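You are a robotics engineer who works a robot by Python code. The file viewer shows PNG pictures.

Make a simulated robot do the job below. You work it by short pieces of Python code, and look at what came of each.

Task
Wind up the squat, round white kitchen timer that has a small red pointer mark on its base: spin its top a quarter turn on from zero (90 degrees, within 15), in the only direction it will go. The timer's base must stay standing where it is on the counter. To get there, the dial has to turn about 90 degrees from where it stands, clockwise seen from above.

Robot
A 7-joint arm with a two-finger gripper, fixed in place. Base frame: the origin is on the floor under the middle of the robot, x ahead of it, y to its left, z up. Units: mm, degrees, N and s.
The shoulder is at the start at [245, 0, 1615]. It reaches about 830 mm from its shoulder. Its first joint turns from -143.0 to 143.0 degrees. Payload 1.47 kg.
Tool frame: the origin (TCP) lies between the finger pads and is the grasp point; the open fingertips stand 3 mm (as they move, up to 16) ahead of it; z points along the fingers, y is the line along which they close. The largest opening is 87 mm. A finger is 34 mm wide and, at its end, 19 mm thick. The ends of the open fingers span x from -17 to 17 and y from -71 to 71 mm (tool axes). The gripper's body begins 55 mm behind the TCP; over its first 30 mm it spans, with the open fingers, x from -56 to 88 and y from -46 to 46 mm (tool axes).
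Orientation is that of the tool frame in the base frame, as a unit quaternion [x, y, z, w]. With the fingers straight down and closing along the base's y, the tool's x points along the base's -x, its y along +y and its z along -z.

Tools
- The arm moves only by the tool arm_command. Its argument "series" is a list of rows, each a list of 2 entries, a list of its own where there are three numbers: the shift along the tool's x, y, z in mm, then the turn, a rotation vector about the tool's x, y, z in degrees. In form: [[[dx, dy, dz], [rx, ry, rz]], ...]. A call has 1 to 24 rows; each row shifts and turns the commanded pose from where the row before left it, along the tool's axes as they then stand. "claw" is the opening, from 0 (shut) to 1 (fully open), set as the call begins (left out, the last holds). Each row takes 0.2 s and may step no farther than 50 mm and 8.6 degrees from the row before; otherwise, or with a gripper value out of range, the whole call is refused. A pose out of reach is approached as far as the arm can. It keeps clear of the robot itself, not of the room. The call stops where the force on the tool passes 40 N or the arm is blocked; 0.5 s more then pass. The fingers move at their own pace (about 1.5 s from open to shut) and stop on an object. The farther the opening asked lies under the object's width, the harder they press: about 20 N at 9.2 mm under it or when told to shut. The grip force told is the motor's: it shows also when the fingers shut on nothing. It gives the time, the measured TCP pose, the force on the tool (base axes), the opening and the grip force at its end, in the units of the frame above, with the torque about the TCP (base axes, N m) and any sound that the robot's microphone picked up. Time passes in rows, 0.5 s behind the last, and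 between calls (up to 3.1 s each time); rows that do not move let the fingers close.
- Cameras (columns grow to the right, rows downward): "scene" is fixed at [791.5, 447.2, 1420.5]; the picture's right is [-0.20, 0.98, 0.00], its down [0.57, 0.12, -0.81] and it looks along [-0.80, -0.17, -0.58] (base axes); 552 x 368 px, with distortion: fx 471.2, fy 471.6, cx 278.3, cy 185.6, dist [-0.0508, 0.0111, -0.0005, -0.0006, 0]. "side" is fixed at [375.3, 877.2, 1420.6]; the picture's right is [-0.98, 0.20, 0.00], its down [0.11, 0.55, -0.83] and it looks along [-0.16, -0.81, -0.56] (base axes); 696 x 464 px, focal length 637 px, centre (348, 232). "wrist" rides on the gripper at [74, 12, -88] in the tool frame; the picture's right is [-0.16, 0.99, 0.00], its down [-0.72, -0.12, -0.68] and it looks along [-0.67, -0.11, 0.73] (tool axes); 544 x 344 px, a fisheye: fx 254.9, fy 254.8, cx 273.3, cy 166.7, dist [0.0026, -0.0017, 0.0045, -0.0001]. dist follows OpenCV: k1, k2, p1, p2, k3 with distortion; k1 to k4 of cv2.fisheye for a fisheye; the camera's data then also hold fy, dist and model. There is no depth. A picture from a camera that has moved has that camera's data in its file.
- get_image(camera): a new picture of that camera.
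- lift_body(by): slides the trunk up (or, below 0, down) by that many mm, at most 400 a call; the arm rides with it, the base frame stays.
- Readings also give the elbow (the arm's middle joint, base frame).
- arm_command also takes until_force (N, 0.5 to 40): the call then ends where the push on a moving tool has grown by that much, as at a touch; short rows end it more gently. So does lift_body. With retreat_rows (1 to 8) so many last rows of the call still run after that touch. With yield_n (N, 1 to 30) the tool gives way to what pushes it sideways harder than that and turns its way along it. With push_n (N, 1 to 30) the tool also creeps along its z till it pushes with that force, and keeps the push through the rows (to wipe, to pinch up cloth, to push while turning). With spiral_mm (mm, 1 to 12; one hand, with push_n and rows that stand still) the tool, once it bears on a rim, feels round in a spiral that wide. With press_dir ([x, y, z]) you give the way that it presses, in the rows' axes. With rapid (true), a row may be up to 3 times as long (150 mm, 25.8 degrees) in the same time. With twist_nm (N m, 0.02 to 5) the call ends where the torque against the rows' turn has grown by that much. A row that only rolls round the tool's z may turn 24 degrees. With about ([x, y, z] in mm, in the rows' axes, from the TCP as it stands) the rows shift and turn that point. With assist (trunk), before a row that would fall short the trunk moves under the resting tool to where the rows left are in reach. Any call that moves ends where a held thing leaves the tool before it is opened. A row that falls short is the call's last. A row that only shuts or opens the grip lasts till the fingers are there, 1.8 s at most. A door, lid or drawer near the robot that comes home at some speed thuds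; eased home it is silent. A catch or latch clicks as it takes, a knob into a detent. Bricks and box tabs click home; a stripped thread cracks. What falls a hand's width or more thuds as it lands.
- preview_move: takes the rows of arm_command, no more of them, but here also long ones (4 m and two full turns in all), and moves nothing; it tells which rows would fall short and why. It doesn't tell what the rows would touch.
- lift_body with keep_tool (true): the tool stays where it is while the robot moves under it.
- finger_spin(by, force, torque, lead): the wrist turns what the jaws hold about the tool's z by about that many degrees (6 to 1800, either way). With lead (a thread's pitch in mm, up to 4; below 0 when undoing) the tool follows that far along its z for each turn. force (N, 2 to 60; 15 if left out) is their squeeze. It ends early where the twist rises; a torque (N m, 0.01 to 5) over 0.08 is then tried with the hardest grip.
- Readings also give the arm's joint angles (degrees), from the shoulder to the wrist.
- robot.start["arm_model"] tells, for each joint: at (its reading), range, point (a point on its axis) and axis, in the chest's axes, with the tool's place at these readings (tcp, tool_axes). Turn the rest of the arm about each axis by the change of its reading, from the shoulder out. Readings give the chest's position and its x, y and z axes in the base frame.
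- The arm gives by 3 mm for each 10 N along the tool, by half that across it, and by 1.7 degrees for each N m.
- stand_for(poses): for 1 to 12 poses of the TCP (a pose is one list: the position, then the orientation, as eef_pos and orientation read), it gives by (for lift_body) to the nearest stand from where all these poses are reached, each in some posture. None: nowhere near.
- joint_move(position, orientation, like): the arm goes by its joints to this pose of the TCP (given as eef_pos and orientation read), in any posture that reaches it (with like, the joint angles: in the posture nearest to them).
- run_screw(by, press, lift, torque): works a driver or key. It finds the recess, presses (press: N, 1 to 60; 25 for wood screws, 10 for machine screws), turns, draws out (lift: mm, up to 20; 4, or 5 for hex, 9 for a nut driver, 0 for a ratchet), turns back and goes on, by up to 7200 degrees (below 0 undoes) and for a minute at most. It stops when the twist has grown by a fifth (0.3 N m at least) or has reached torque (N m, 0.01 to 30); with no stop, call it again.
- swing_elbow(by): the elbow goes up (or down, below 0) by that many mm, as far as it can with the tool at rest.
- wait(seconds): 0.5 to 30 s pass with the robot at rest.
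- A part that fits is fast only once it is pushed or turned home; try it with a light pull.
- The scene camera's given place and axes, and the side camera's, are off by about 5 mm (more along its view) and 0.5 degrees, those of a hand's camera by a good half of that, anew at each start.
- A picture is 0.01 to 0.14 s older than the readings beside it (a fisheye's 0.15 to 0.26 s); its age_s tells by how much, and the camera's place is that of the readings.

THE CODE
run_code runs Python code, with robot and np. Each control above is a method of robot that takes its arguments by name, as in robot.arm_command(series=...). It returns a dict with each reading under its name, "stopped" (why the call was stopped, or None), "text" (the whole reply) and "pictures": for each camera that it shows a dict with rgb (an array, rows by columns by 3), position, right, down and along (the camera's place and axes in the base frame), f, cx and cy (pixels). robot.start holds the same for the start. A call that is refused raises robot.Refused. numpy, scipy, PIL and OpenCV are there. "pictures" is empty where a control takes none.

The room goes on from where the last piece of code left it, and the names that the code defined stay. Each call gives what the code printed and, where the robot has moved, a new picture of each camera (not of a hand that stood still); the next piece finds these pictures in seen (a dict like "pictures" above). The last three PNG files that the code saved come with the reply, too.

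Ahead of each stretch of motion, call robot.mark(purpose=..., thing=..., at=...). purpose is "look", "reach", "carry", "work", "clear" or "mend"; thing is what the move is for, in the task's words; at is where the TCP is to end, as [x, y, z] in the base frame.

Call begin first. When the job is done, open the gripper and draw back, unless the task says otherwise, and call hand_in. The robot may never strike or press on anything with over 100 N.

Request:
begin()

```text
The code runs in /workdir/runs/start0.
t: 0.0
eef_pos: [144.9, 300.4, 1174.5]
orientation: [0.0, 1.0, -0.001, 0.0]
wrist_force: [-0.1, -0.5, -0.9]
moment: [0.01, -0.01, 0.01]
grip_width: 86.8
grasp_force: 0.0
joint angles: [-96.1, 7.1, -34.5, 28.5, -79.9, -39.3, 70.4]
elbow: [92.2, 149.3, 1357.7]
trunk travel left (down, up): [-905.0, 335.0]
chest position: [-0.1, -0.2, 1530.2]
chest axes: [[1.0, 0.0004, 0.0], [-0.0004, 1.0, 0.0], [0.0, 0.0, 1.0]]
at 0 s; pictures: scene, wrist, side
```

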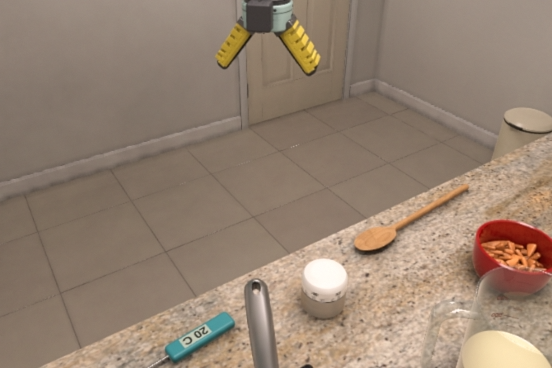

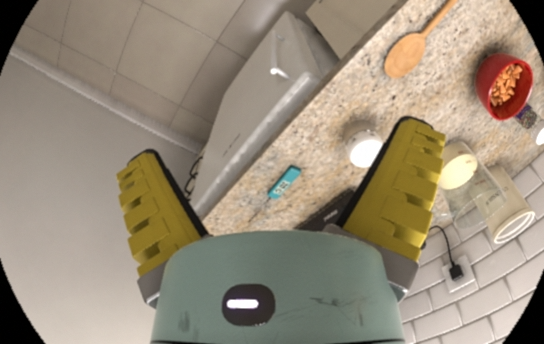

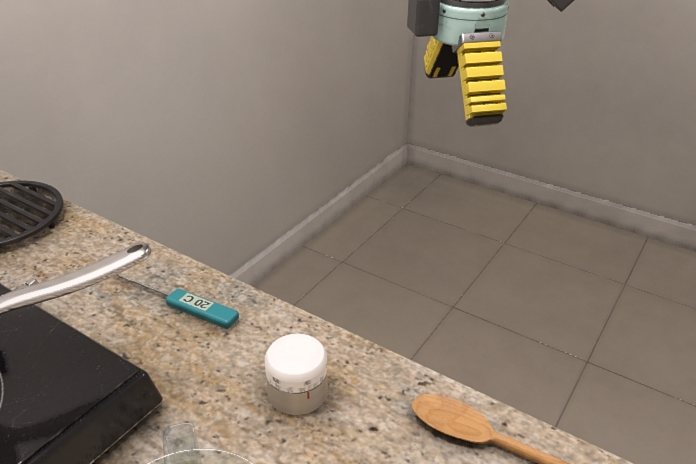

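```python
from PIL import Image
import cv2
S=robot.start
print({k:v for k,v in S.items() if k not in('pictures',)})
P=S['pictures']
for k,v in P.items(): print(k,{a:b for a,b in v.items() if a!='rgb'})
def crop(p,c,r,s,name):
    im=Image.fromarray(p['rgb']).crop((c[0]-r,c[1]-r,c[0]+r,c[1]+r)).resize((2*r*s,2*r*s),Image.BICUBIC); im.save(name)
crop(P['scene'],(324,289),40,10,'a.png'); crop(P['side'],(296,374),50,9,'b.png'); crop(P['wrist'],(363,146),35,10,'c.png')
```

```text
{'stopped': None, 'text': 't: 0.0\neef_pos: [144.9, 300.4, 1174.5]\norientation: [0.0, 1.0, -0.001, 0.0]\nwrist_force: [-0.1, -0.5, -0.9]\nmoment: [0.01, -0.01, 0.01]\ngrip_width: 86.8\ngrasp_force: 0.0\njoint angles: [-96.1, 7.1, -34.5, 28.5, -79.9, -39.3, 70.4]\nelbow: [92.2, 149.3, 1357.7]\ntrunk travel left (down, up): [-905.0, 335.0]\nchest position: [-0.1, -0.2, 1530.2]\nchest axes: [[1.0, 0.0004, 0.0], [-0.0004, 1.0, 0.0], [0.0, 0.0, 1.0]]', 't': 0.0, 'eef_pos': [144.9, 300.4, 1174.5], 'orientation': [0.0, 1.0, -0.001, 0.0], 'wrist_force': [-0.1, -0.5, -0.9], 'moment': [0.01, -0.01, 0.01], 'grip_width': 86.8, 'grasp_force': 0.0, 'joint angles': [-96.1, 7.1, -34.5, 28.5, -79.9, -39.3, 70.4], 'elbow': [92.2, 149.3, 1357.7], 'trunk travel left (down, up)': [-905.0, 335.0], 'chest position': [-0.1, -0.2, 1530.2], 'chest axes': [[1.0, 0.0004, 0.0], [-0.0004, 1.0, 0.0], [0.0, 0.0, 1.0]], 'arm_model': {'at': [-96.06, 7.14, -34.5, 28.55, -79.92, -39.34, 70.36], 'range': [[-141.0, 141.0], [-24.0, 37.0], [-36.0, 36.0], [-17.0, 37.0], [-164.0, 164.0], [-39.0, 39.0], [-172.0, 172.0]], 'point': [[245.0, 0.0, 85.0], [243.2, 17.3, -92.1], [213.4, 45.7, -171.9], [92.2, 150.0, -171.3], [106.1, 189.1, -149.2], [145.9, 300.5, -172.1], [145.9, 300.6, -232.1]], 'axis': [[0.0, 0.0, -1.0], [2.9832, 0.3168, 0.0], [0.1966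, -1.8513, -0.7309], [1.281, 1.5084, -3.4762], [0.2965, 0.8314, 0.47], [2.8257, -1.0076, -0.0004], [-0.0001, 0.0002, -1.0]], 'slides': [False, False, False, False, False, False, False], 'tcp': [145.8, 300.6, -354.5], 'tool_axes': [[-1.0, -0.0003, 0.0001], [-0.0003, 1.0, 0.0002], [-0.0001, 0.0002, -1.0]]}}
scene {'position': array([ 791.5,  447.2, 1420.5]), 'right': array([-0.2041,  0.979 ,  0.    ]), 'down': array([ 0.5678,  0.1184, -0.8146]), 'along': array([-0.7974, -0.1663, -0.58  ]), 'f': 471.2, 'cx': 278.3, 'cy': 185.6, 'fy': 471.6, 'dist': array([-0.0508,  0.0111, -0.0005, -0.0006,  0.    ]), 'model': 'radial', 'age_s': 0.077}
wrist {'position': array([  71. ,  311.8, 1264.6]), 'right': array([ 1.570e-01,  9.875e-01, -2.000e-04]), 'down': array([ 0.7242, -0.115 ,  0.6798]), 'along': array([ 0.6714, -0.107 , -0.7333]), 'f': 254.9, 'cx': 273.3, 'cy': 166.7, 'fy': 254.8, 'dist': array([ 0.0026, -0.0017,  0.0045, -0.0001]), 'model': 'fisheye', 'age_s': 0.244}
side {'position': array([ 375.3,  877.2, 1420.6]), 'right': array([-0.9807,  0.1954,  0.    ]), 'down': array([ 0.1094,  0.5491, -0.8286]), 'along': array([-0.1619, -0.8126, -0.5599]), 'f': 637.4, 'cx': 348.0, 'cy': 232.0, 'age_s': 0.104}
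at 0 s; pictures: a.png, b.png, c.png
```

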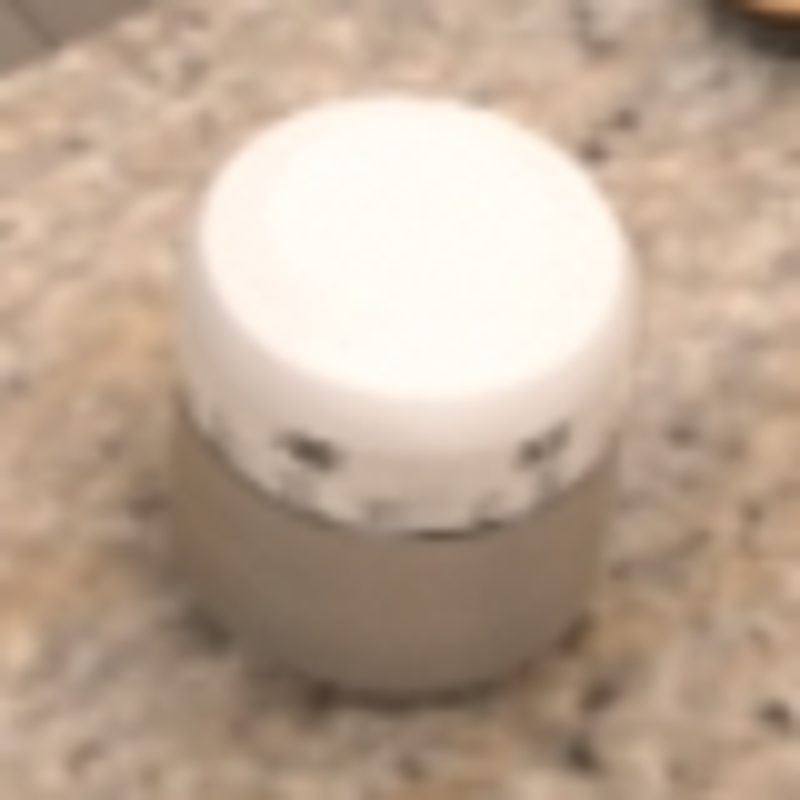

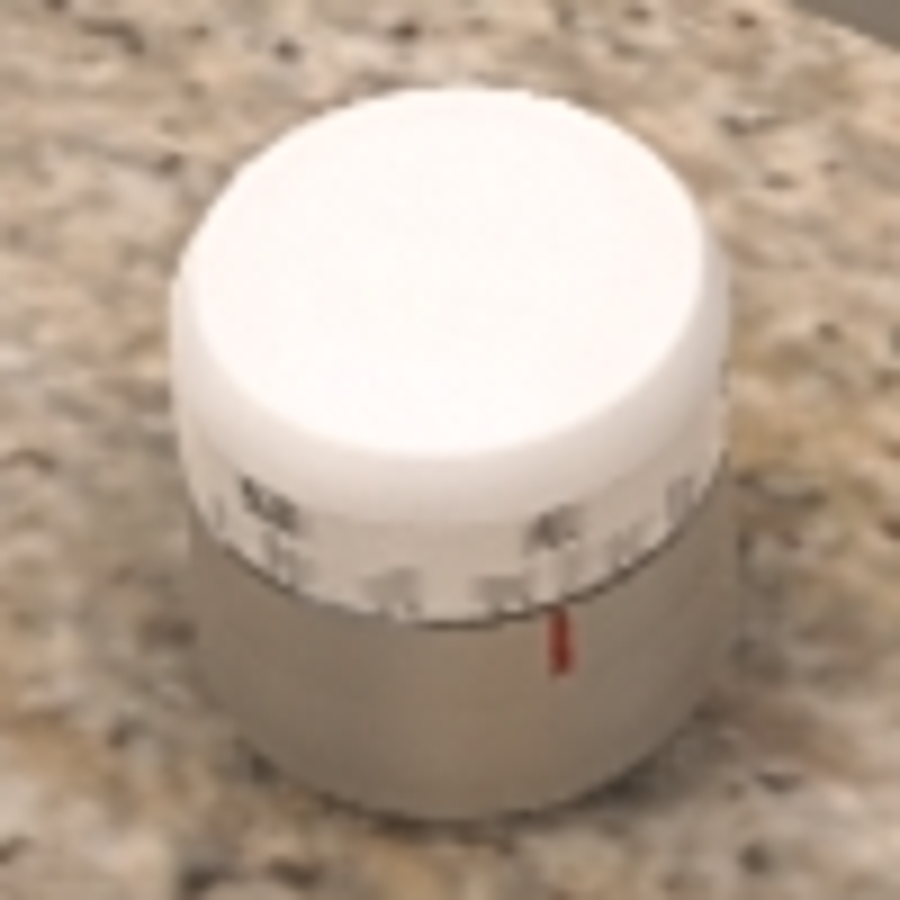

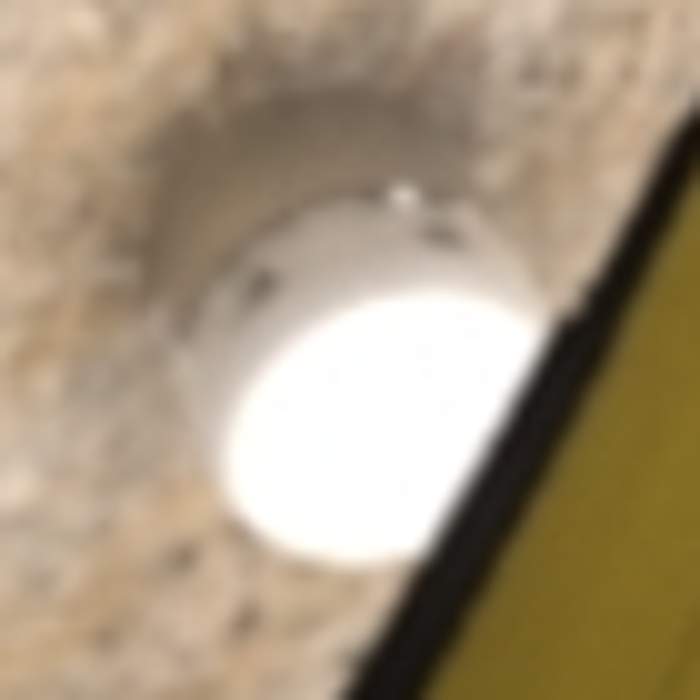

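```python
from scipy.optimize import least_squares
from scipy.spatial.transform import Rotation as Rot
def proj(p,X):
    X=np.atleast_2d(X)-p['position']
    x=X@p['right'];y=X@p['down'];z=X@p['along']
    m=p.get('model'); fy=p.get('fy',p['f'])
    if m=='fisheye':
        r=np.hypot(x,y);th=np.arctan2(r,z);k=p['dist']
        d=th*(1+k[0]*th**2+k[1]*th**4+k[2]*th**6+k[3]*th**8)
        a=d*x/r;b=d*y/r
    else:
        a=x/z;b=y/z
        if m:
            k1,k2,p1,p2,k3=p['dist'];r2=a*a+b*b;g=1+k1*r2+k2*r2**2+k3*r2**3
            a,b=a*g+2*p1*a*b+p2*(r2+2*a*a),b*g+p1*(r2+2*b*b)+2*p2*a*b
    return np.c_[p['cx']+p['f']*a,p['cy']+fy*b]
def tri(obs,x0=(300,400,900)):
    r=least_squares(lambda X:np.concatenate([proj(p,X)[0]-np.array(u) for p,u in obs]),x0)
    return r.x.round(1),r.fun.round(1)
A=lambda u,v:(284+u/10-.5,249+v/10-.5)
B=lambda u,v:(246+u/9-.5,324+v/9-.5)
C=lambda u,v:(328+u/10-.5,111+v/10-.5)
print(tri([(P['scene'],A(412,248)),(P['side'],B(447,272))]))
print(tri([(P['scene'],A(412,248)),(P['side'],B(447,272)),(P['wrist'],C(400,428))]))
print('thermo',tri([(P['scene'],(195,336)),(P['side'],(197,302)),(P['wrist'],(283,185))]))
print('spoon',tri([(P['scene'],(375,238)),(P['side'],(452,418)),(P['wrist'],(405,55))]))
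print('handle hole',tri([(P['scene'],(256,286)),(P['side'],(137,248))]))
```

```text
(array([338.3, 414.8, 959.4]), array([-1.3, -2.8, -1.1,  2. ]))
(array([339.6, 417.9, 962.9]), array([ 1. , -3.6, -2. ,  1.8, -2.4, -0.8]))
thermo (array([441.4, 265.9, 918.1]), array([ 0.6, -3. , -2.1,  3. , -3.2,  0.7]))
spoon (array([195. , 486.9, 914.6]), array([ 2.2, -4.3, -2.2,  1.5, -2.5, -1.2]))
handle hole (array([ 476.6,  357.4, 1068.3]), array([-1.3, -2.8, -1.3,  2.6]))
at 0 s; pictures: none, as the robot has not moved
```

```python
from PIL import ImageDraw
def circ(c,r,z,n=180):
    t=np.linspace(0,2*np.pi,n);return np.c_[c[0]+r*np.cos(t),c[1]+r*np.sin(t),np.full(n,z)]
def overlay(p,c,r,s,circles,name,off=(0,0)):
    im=Image.fromarray(p['rgb']).crop((c[0]-r,c[1]-r,c[0]+r,c[1]+r)).resize((2*r*s,2*r*s),Image.BICUBIC)
    d=ImageDraw.Draw(im)
    for X in circles:
        u=(proj(p,X)+off+.5-np.array([c[0]-r,c[1]-r]))*s
        d.line([tuple(a) for a in u],fill=(0,0,255),width=1)
    im.save(name)
def onz(p,u,z):
    return least_squares(lambda X:proj(p,[X[0],X[1],z])[0]-np.array(u),(339,417)).x
for nm,cam,u,c,r,s in (('a.png','scene',A(412,248),(324,289),40,10),('b.png','side',B(447,272),(296,374),50,9),('c.png','wrist',C(400,428),(363,146),35,10)):
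    cc=onz(P[cam],u,961);print(cam,cc)
    overlay(P[cam],c,r,s,[circ(cc,28,961),circ(cc,31,953),circ(cc,31,937),circ(cc,31,903)],nm)
def qyaw(deg):
    return (Rot.from_euler('z',deg,degrees=True)*Rot.from_quat([0,1,0,0])).as_quat()
for y in range(-180,181,30):
    print(y,robot.stand_for(poses=[[339,417,950,*map(float,qyaw(y))]])['text'])
```

```text
scene [344.65325899 417.36601075]
side [337.07707642 413.86168123]
wrist [343.64529426 422.9525131 ]
-180 by: -200.0
-150 by: -200.0
-120 by: -200.0
-90 by: -200.0
-60 by: -200.0
-30 by: -200.0
0 by: -200.0
30 by: -200.0
60 by: -200.0
90 by: -200.0
120 by: -200.0
150 by: -200.0
180 by: -200.0
at 0 s; pictures: scene, wrist, side, a.png, b.png, c.png
```

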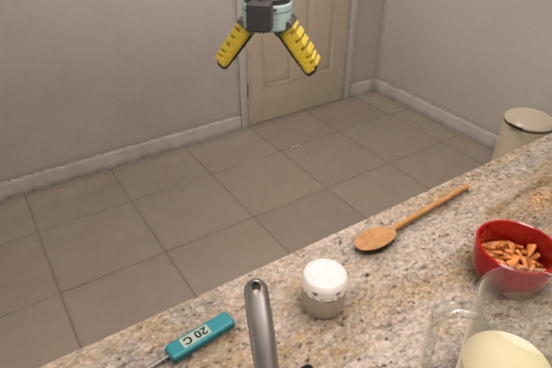

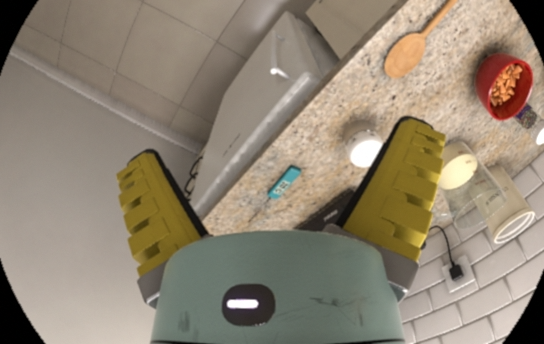

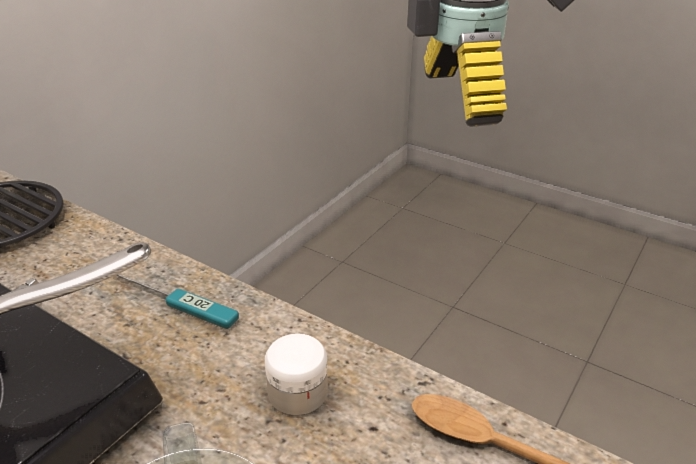

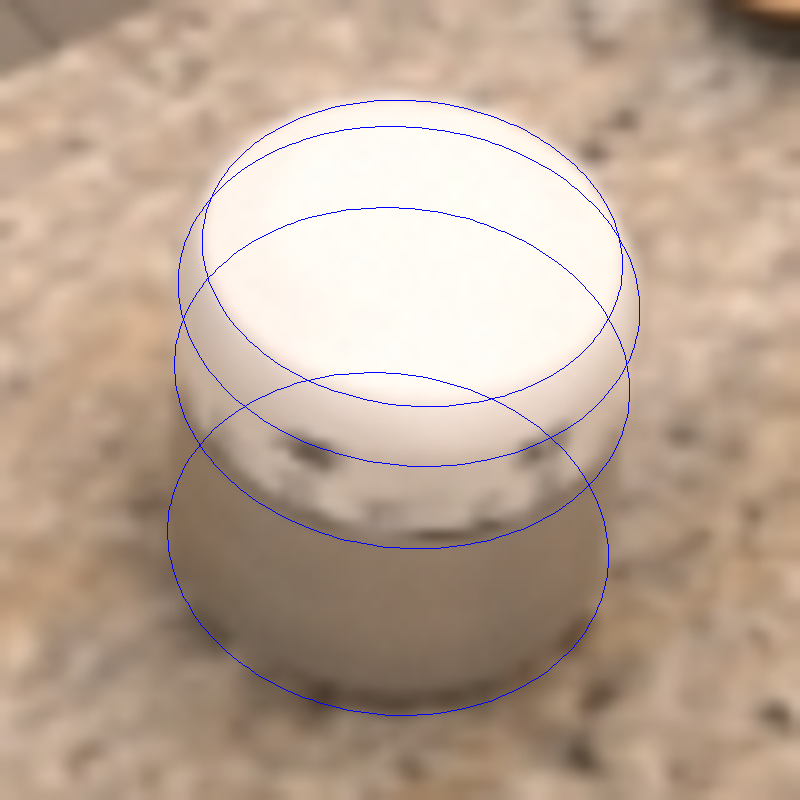

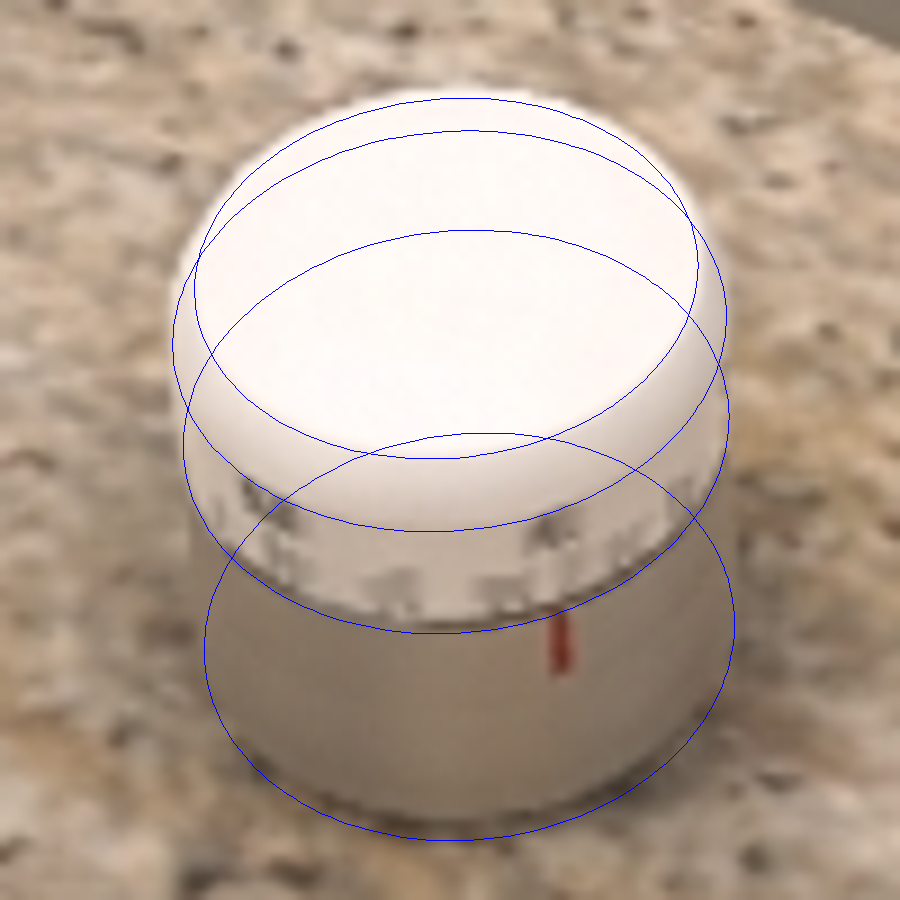

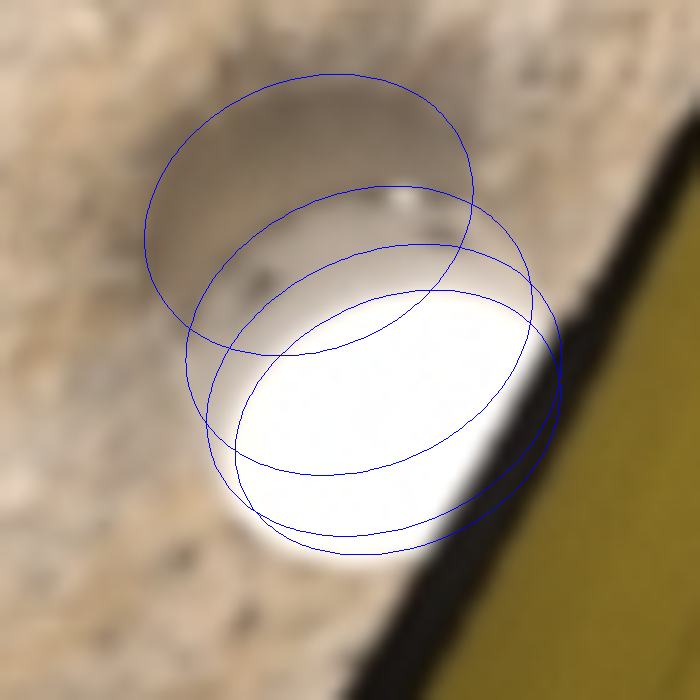

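```python
def crop2(p,box,s,name):
    Image.fromarray(p['rgb']).crop(box).resize(((box[2]-box[0])*s,(box[3]-box[1])*s),Image.BICUBIC).save(name)
crop2(P['scene'],(205,0,335,90),8,'a.png');crop2(P['side'],(395,0,585,135),6,'b.png')
print('jug handle',tri([(P['scene'],(443,305)),(P['side'],(180,427))]))
print('jug milk',tri([(P['scene'],(506,362)),(P['wrist'],(458,171))]))
for u in [(45,366),(300,252),(548,137)]: print('edge',onz(P['scene'],u,906))
def rows_to(pos,quat,targets):
    # targets: list of (pos, Rotation); rows in tool axes
    p=np.array(pos,float);R=Rot.from_quat(quat);rows=[]
    for tp,tR in targets:
        rows.append([R.inv().apply(np.array(tp)-p).round(3).tolist(),(R.inv()*tR).as_rotvec(degrees=True).round(3).tolist()])
        p=np.array(tp,float);R=tR
    return rows
Ry=lambda d:Rot.from_quat(qyaw(d))
print(robot.preview_move(series=rows_to(S['eef_pos'],S['orientation'],[((340,418,1100),Ry(0)),((340,418,1020),Ry(0)),((340,418,950),Ry(0)),((340,418,950),Ry(-90))]))['text'])
M=S['arm_model']
def fk(q,dz=0):
    T=np.eye(4);pts=[]
    for i in range(7):
        a=np.array(M['axis'][i]);p=np.array(M['point'][i])
        pts.append(T[:3,:3]@p+T[:3,3])
        R=Rot.from_rotvec(a*np.radians(q[i]-M['at'][i])).as_matrix()
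        U=np.eye(4);U[:3,:3]=R;U[:3,3]=p-R@p;T=T@U
    o=np.array([0,0,1530.2+dz])
    return T[:3,:3]@np.array(M['tcp'])+T[:3,3]+o,T[:3,:3]@np.array(M['tool_axes']).T,np.array(pts)+o
rg=np.array(M['range'])
def ik(p,R,dz,q0):
    def f(q):
        a,b,_=fk(q,dz);return np.r_[a-p,Rot.from_matrix(b@R.as_matrix().T).as_rotvec()*300,0.01*(q-q0)*np.array([1,3,2,4,1,3,1])]
    r=least_squares(f,np.clip(q0,rg[:,0]+.01,rg[:,1]-.01),bounds=(rg[:,0],rg[:,1]));return r.x,np.linalg.norm(r.fun[:6])
for dz in (0,-50,-100,-130,-160,-200):
    for z in (1020,945):
        q,e=ik(np.array([340,418,z]),Ry(0),dz,np.array(M['at']));print(dz,z,q.round(1),round(e,1),fk(q,dz)[2][3].round())
```

```text
jug handle (array([ 437.1,  548.8, 1036.2]), array([-0.7, -1.1, -0.5,  0.7]))
jug milk (array([430.5, 639.3, 949.7]), array([ 0.9, -0.5, -2.1, -0.2]))
edge [520.34661478  95.47494307]
edge [253.339363   369.88955718]
edge [-223.19770604  854.34234046]
would fall short: row 3, 4 (row 3: the arm can't take that pose from this posture; short by 63.0 mm and 0.0 degrees; the last pose is in reach with the trunk moved by -100.0 mm; with assist the robot looks for a place from which the rows are in reach)
0 1020 [-64.7  10.   -7.3  13.9 -11.9 -26.8  72.8] 72.6 [ 285.  215. 1320.]
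0 945 [-63.9   7.3  -6.9  13.9 -12.  -23.4  71.6] 112.1 [ 281.  197. 1293.]
-50 1020 [-65.   12.   -7.5  13.9 -11.6 -29.3  73.4] 51.5 [ 287.  226. 1291.]
-50 945 [-64.4   9.   -7.2  13.9 -12.  -25.6  72.4] 84.8 [ 283.  209. 1260.]
-100 1020 [-65.2  14.2  -7.6  13.9 -11.1 -31.9  73.9] 35.0 [ 290.  235. 1265.]
-100 945 [-64.9  11.   -7.4  13.9 -11.8 -28.   73.1] 61.5 [ 286.  220. 1230.]
-130 1020 [-65.2  15.5  -7.7  13.9 -10.7 -33.4  74.2] 27.4 [ 291.  239. 1251.]
-130 945 [-65.   12.2  -7.5  13.9 -11.6 -29.5  73.5] 49.6 [ 288.  227. 1213.]
-160 1020 [-65.2  16.9  -7.8  13.9 -10.1 -35.   74.5] 21.7 [ 293.  242. 1237.]
-160 945 [-65.2  13.5  -7.6  13.9 -11.3 -31.1  73.8] 39.4 [ 289.  232. 1198.]
-200 1020 [-65.1  18.8  -7.9  13.9  -9.3 -37.   74.8] 17.0 [ 294.  245. 1219.]
-200 945 [-65.2  15.3  -7.7  13.9 -10.7 -33.2  74.2] 28.6 [ 291.  238. 1178.]
at 0 s; pictures: scene, wrist, side, a.png, b.png
```

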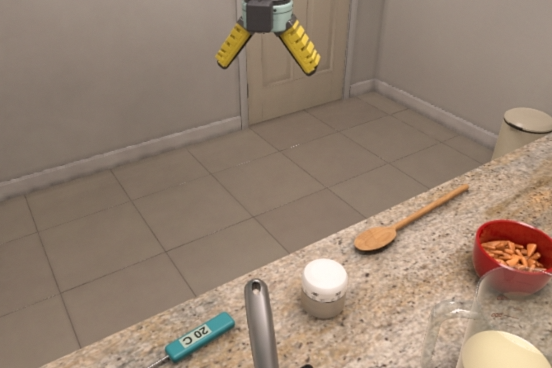

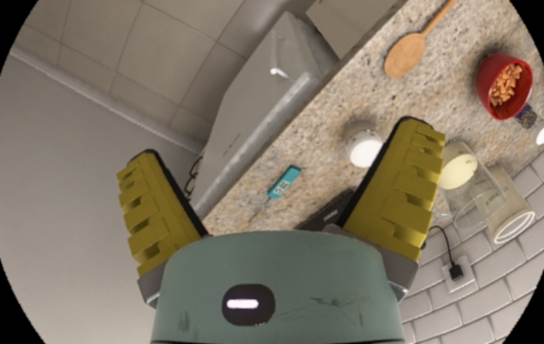

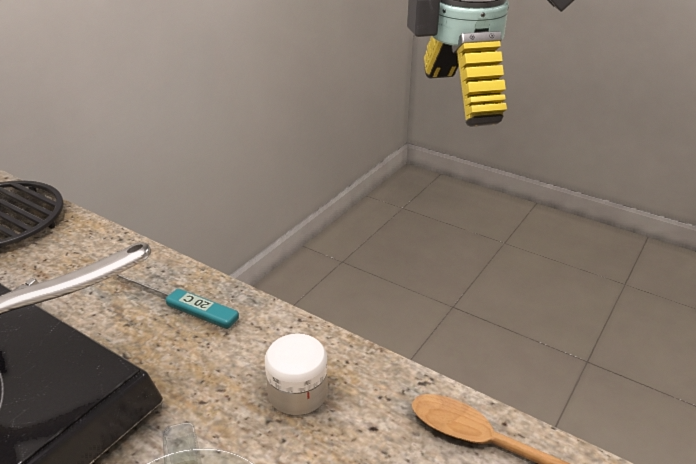

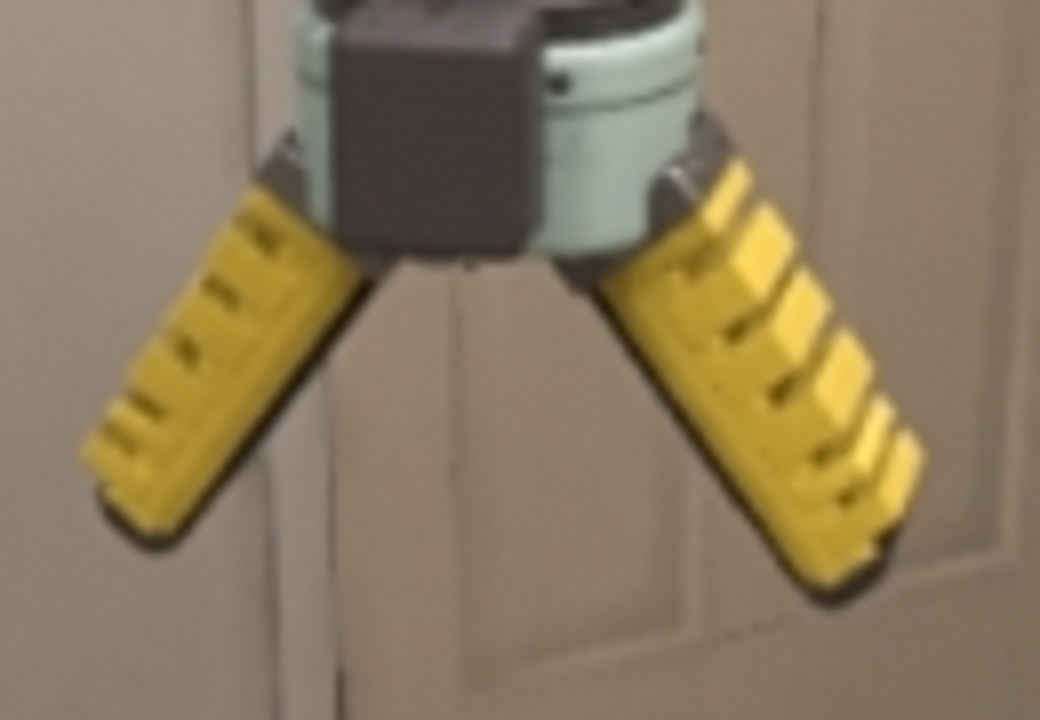

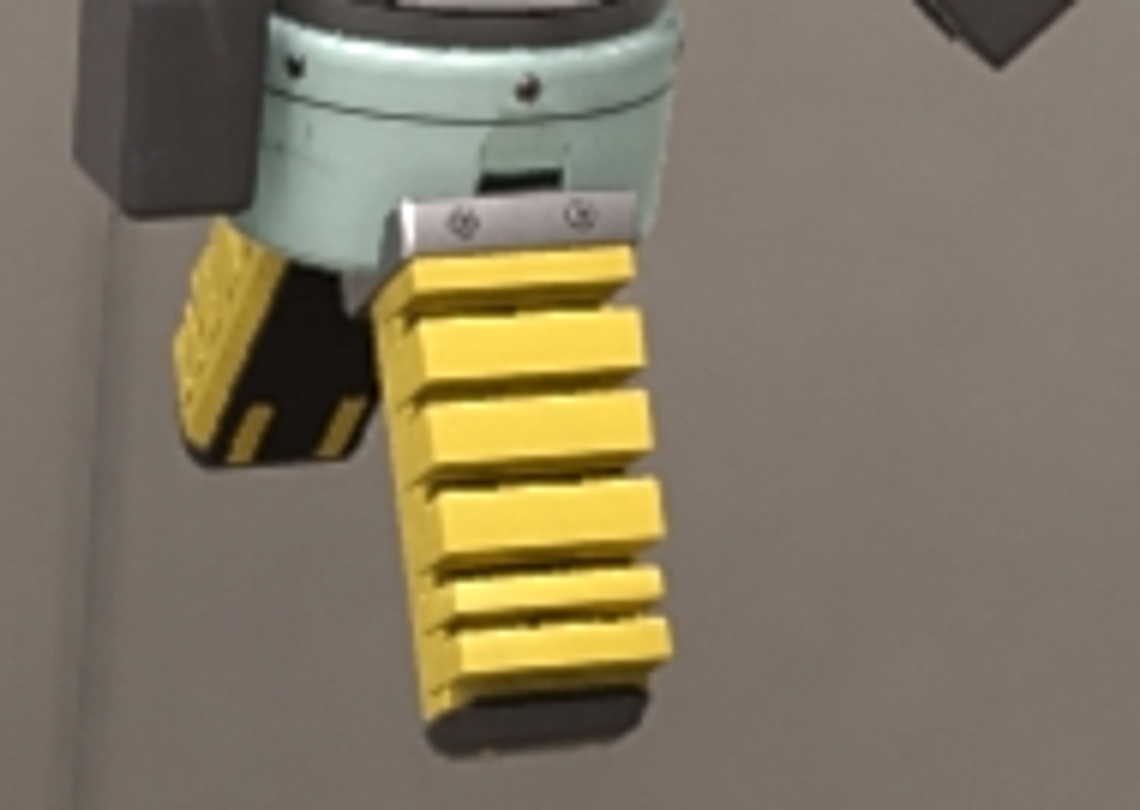

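```python
for y0,y1 in ((0,-90),(0,-100),(-15,-110),(-15,-120),(-15,-135),(-15,-150),(30,-70),(90,-10)):
    r=robot.preview_move(series=rows_to(S['eef_pos'],S['orientation'],[((341,418,1165),Ry(y0)),((341,418,1100),Ry(y0)),((341,418,1100),Ry(y1)),((341,418,1220),Ry(y1))]))
    print(y0,y1,r['text'])
print({k:v for k,v in r.items() if k!='pictures'})
for z in (1060,1080,1100,1120): print(z,robot.stand_for(poses=[[341,418,z,*map(float,qyaw(0))]])['text'])
```

```text
0 -90 every row is in reach
0 -100 would fall short: row 4 (row 4: joint 6, 7 at its end (1 is at the shoulder); short by 11.0 mm and 0.0 degrees; another posture of the arm reaches the last pose; with assist the robot looks for a place from which the rows are in reach)
-15 -110 would fall short: row 3, 4 (row 3: joint 7 at its end (1 is at the shoulder); short by 0.0 mm and 12.0 degrees; another posture of the arm reaches the last pose; with assist the robot looks for a place from which the rows are in reach)
-15 -120 would fall short: row 3, 4 (row 3: joint 7 at its end (1 is at the shoulder); short by 1.0 mm and 21.0 degrees; another posture of the arm reaches the last pose; with assist the robot looks for a place from which the rows are in reach)
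-15 -135 would fall short: row 3, 4 (row 3: joint 7 at its end (1 is at the shoulder); short by 2.0 mm and 37.0 degrees; another posture of the arm reaches the last pose; with assist the robot looks for a place from which the rows are in reach)
-15 -150 would fall short: row 3, 4 (row 3: joint 7 at its end (1 is at the shoulder); short by 0.0 mm and 52.0 degrees; another posture of the arm reaches the last pose; with assist the robot looks for a place from which the rows are in reach)
30 -70 every row is in reach
90 -10 every row is in reach
{'stopped': None, 'text': 'every row is in reach', 'every row is in reach': ''}
1060 by: -100.0
1080 by: -100.0
1100 by: -100.0
1120 by: -100.0
at 0 s; pictures: scene, wrist, side
```

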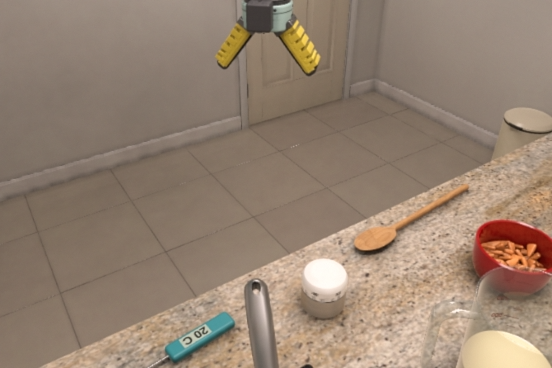

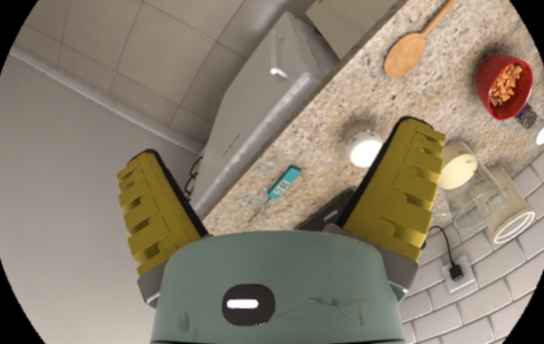

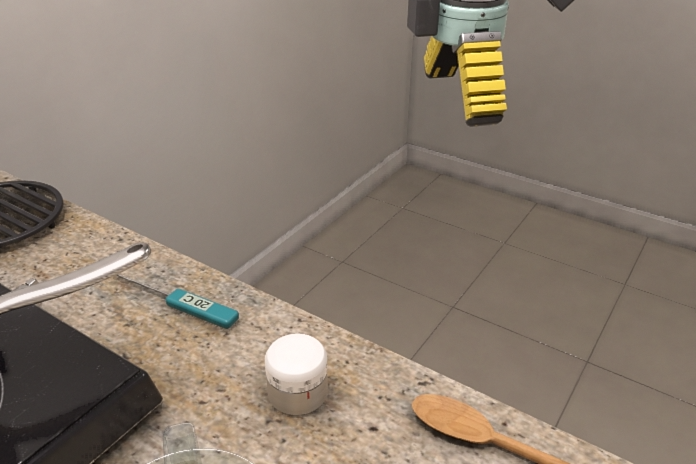

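```python
robot.mark(purpose="reach",thing="kitchen timer's top",at=[341,418,1000])
r=robot.lift_body(by=-150);print(r['text'])
p0=np.array(r['eef_pos']);p1=np.array([341,418,1000.])
N=10;T=[]
for i in range(1,N+1):
    t=i/N;s=t*t*(3-2*t)
    p=p0+(p1-p0)*s;p[2]=p0[2]+(p1[2]-p0[2])*t**2
    T.append((p,Ry(25*s)))
rows=rows_to(r['eef_pos'],r['orientation'],T)
pv=robot.preview_move(series=rows)['text'];print(pv)
if pv.startswith('every'):
    r=robot.arm_command(series=rows,claw=1);print(r['text'])
```

```text
t: 3.0
eef_pos: [145.3, 300.6, 1025.0]
orientation: [0.0, 1.0, -0.001, 0.0]
wrist_force: [0.3, -0.4, -0.1]
moment: [-0.04, 0.02, 0.01]
grip_width: 86.8
grasp_force: 0.0
joint angles: [-96.1, 7.1, -34.4, 28.5, -79.7, -39.3, 70.5]
elbow: [91.7, 151.0, 1209.3]
trunk travel left (down, up): [-755.0, 485.0]
chest position: [0.1, 0.8, 1380.2]
chest axes: [[1.0, 0.0, 0.0], [0.0, 1.0, 0.0], [0.0, 0.0, 1.0]]
every row is in reach
t: 5.5
eef_pos: [341.8, 419.6, 998.8]
orientation: [-0.215, 0.977, 0.002, 0.002]
wrist_force: [0.3, -0.1, 1.0]
moment: [-0.03, 0.01, -0.01]
grip_width: 86.8
grasp_force: 0.0
joint angles: [-39.5, 15.1, -28.7, 12.4, -38.4, -35.6, 49.4]
elbow: [294.8, 258.9, 1204.4]
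joints allow a turn about the tool's z of: [120.0, -240.0]
trunk travel left (down, up): [-755.0, 485.0]
chest position: [-0.2, -0.5, 1379.3]
chest axes: [[1.0, 0.0002, 0.0002], [-0.0002, 1.0, 0.0001], [-0.0002, -0.0001, 1.0]]
at 5 s; pictures: scene, wrist, side
```

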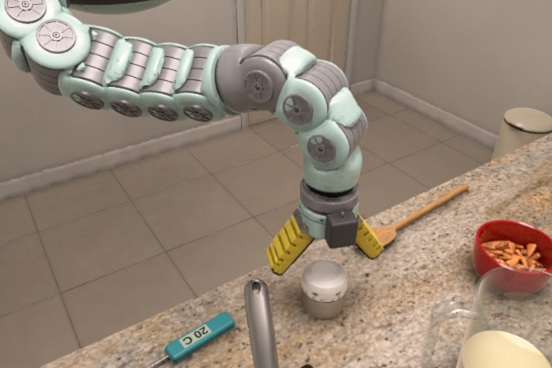

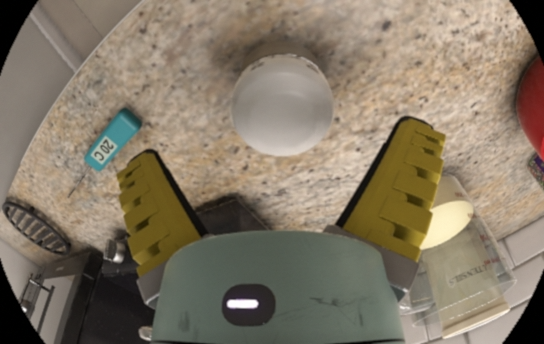

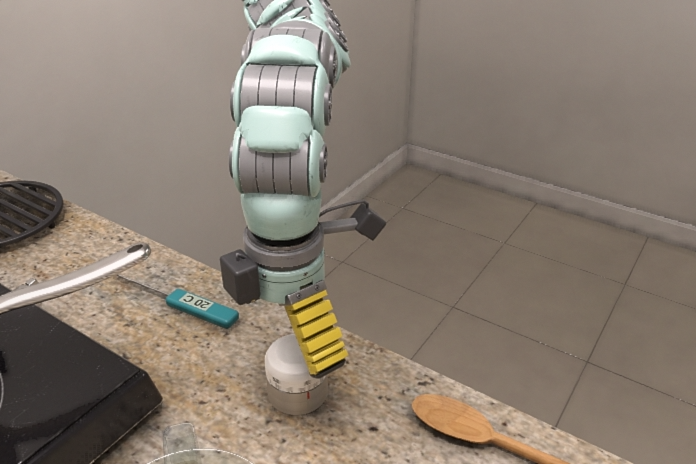

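```python
Q={k:v for k,v in seen.items()};rq=r
print({a:b for a,b in Q['wrist'].items() if a!='rgb'})
cc=(341,418)
overlay(Q['wrist'],(283,100),70,7,[circ(cc,25,963),circ(cc,29.2,961),circ(cc,31,956),circ(cc,31,939),circ(cc,31,906)],'c.png')
crop2(Q['scene'],(255,200,395,330),7,'a.png');crop2(Q['side'],(215,230,385,425),5,'b.png')
```

```text
{'position': array([ 269.7,  396.2, 1088.2]), 'right': array([-0.2736,  0.9618,  0.006 ]), 'down': array([0.7037, 0.1959, 0.683 ]), 'along': array([ 0.6558,  0.191 , -0.7304]), 'f': 254.9, 'cx': 273.3, 'cy': 166.7, 'fy': 254.8, 'dist': array([ 0.0026, -0.0017,  0.0045, -0.0001]), 'model': 'fisheye', 'age_s': 0.246}
at 5 s; pictures: c.png, a.png, b.png
```

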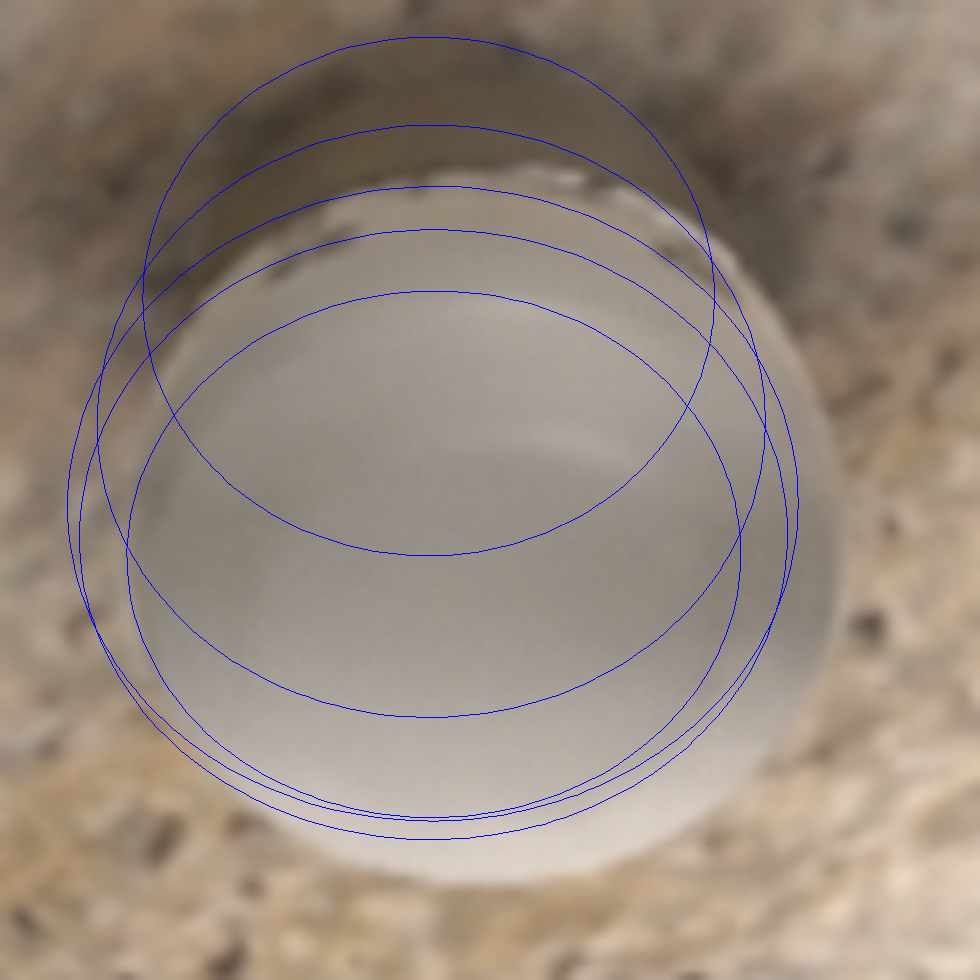

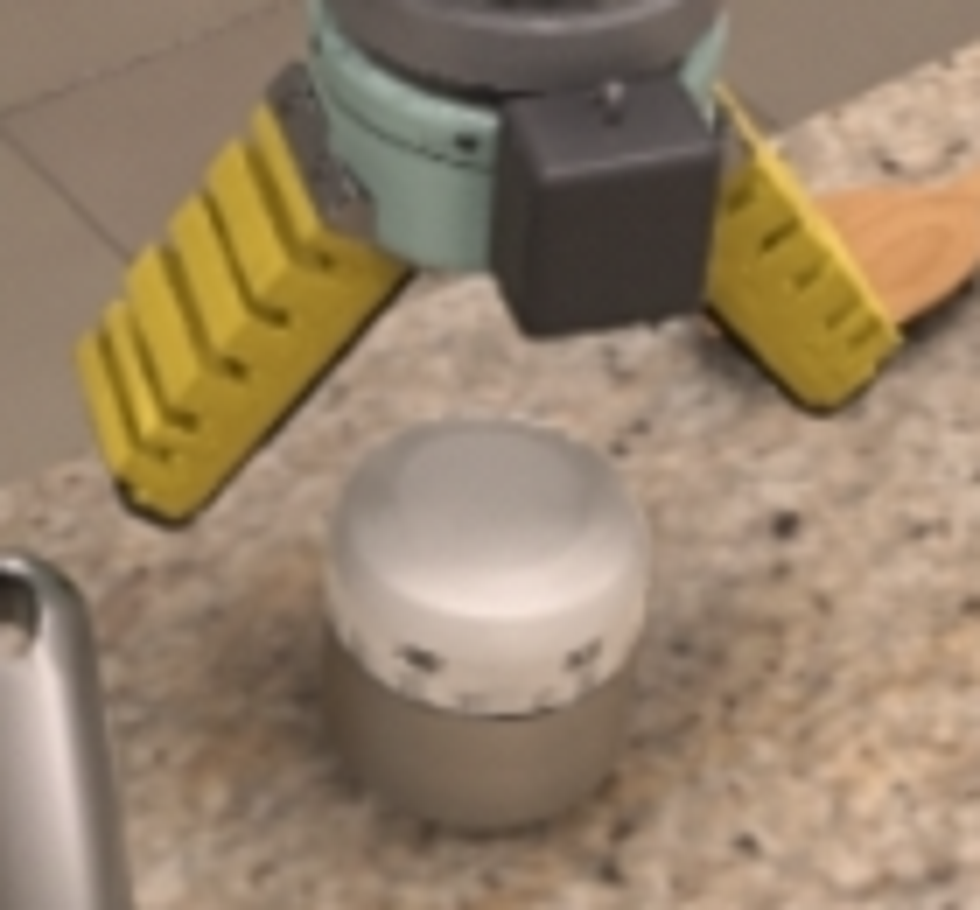

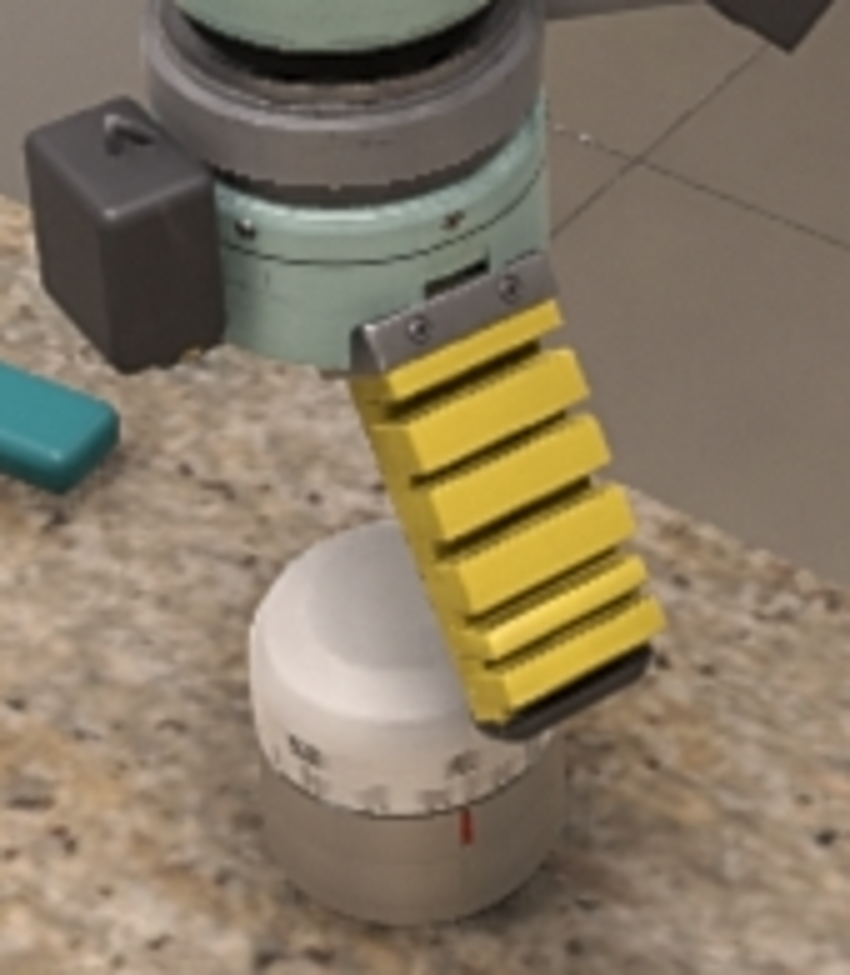

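```python
crop2(Q['wrist'],(100,135,220,255),8,'a.png');crop2(Q['wrist'],(335,105,455,225),8,'b.png')
```

```text
at 5 s; pictures: a.png, b.png
```

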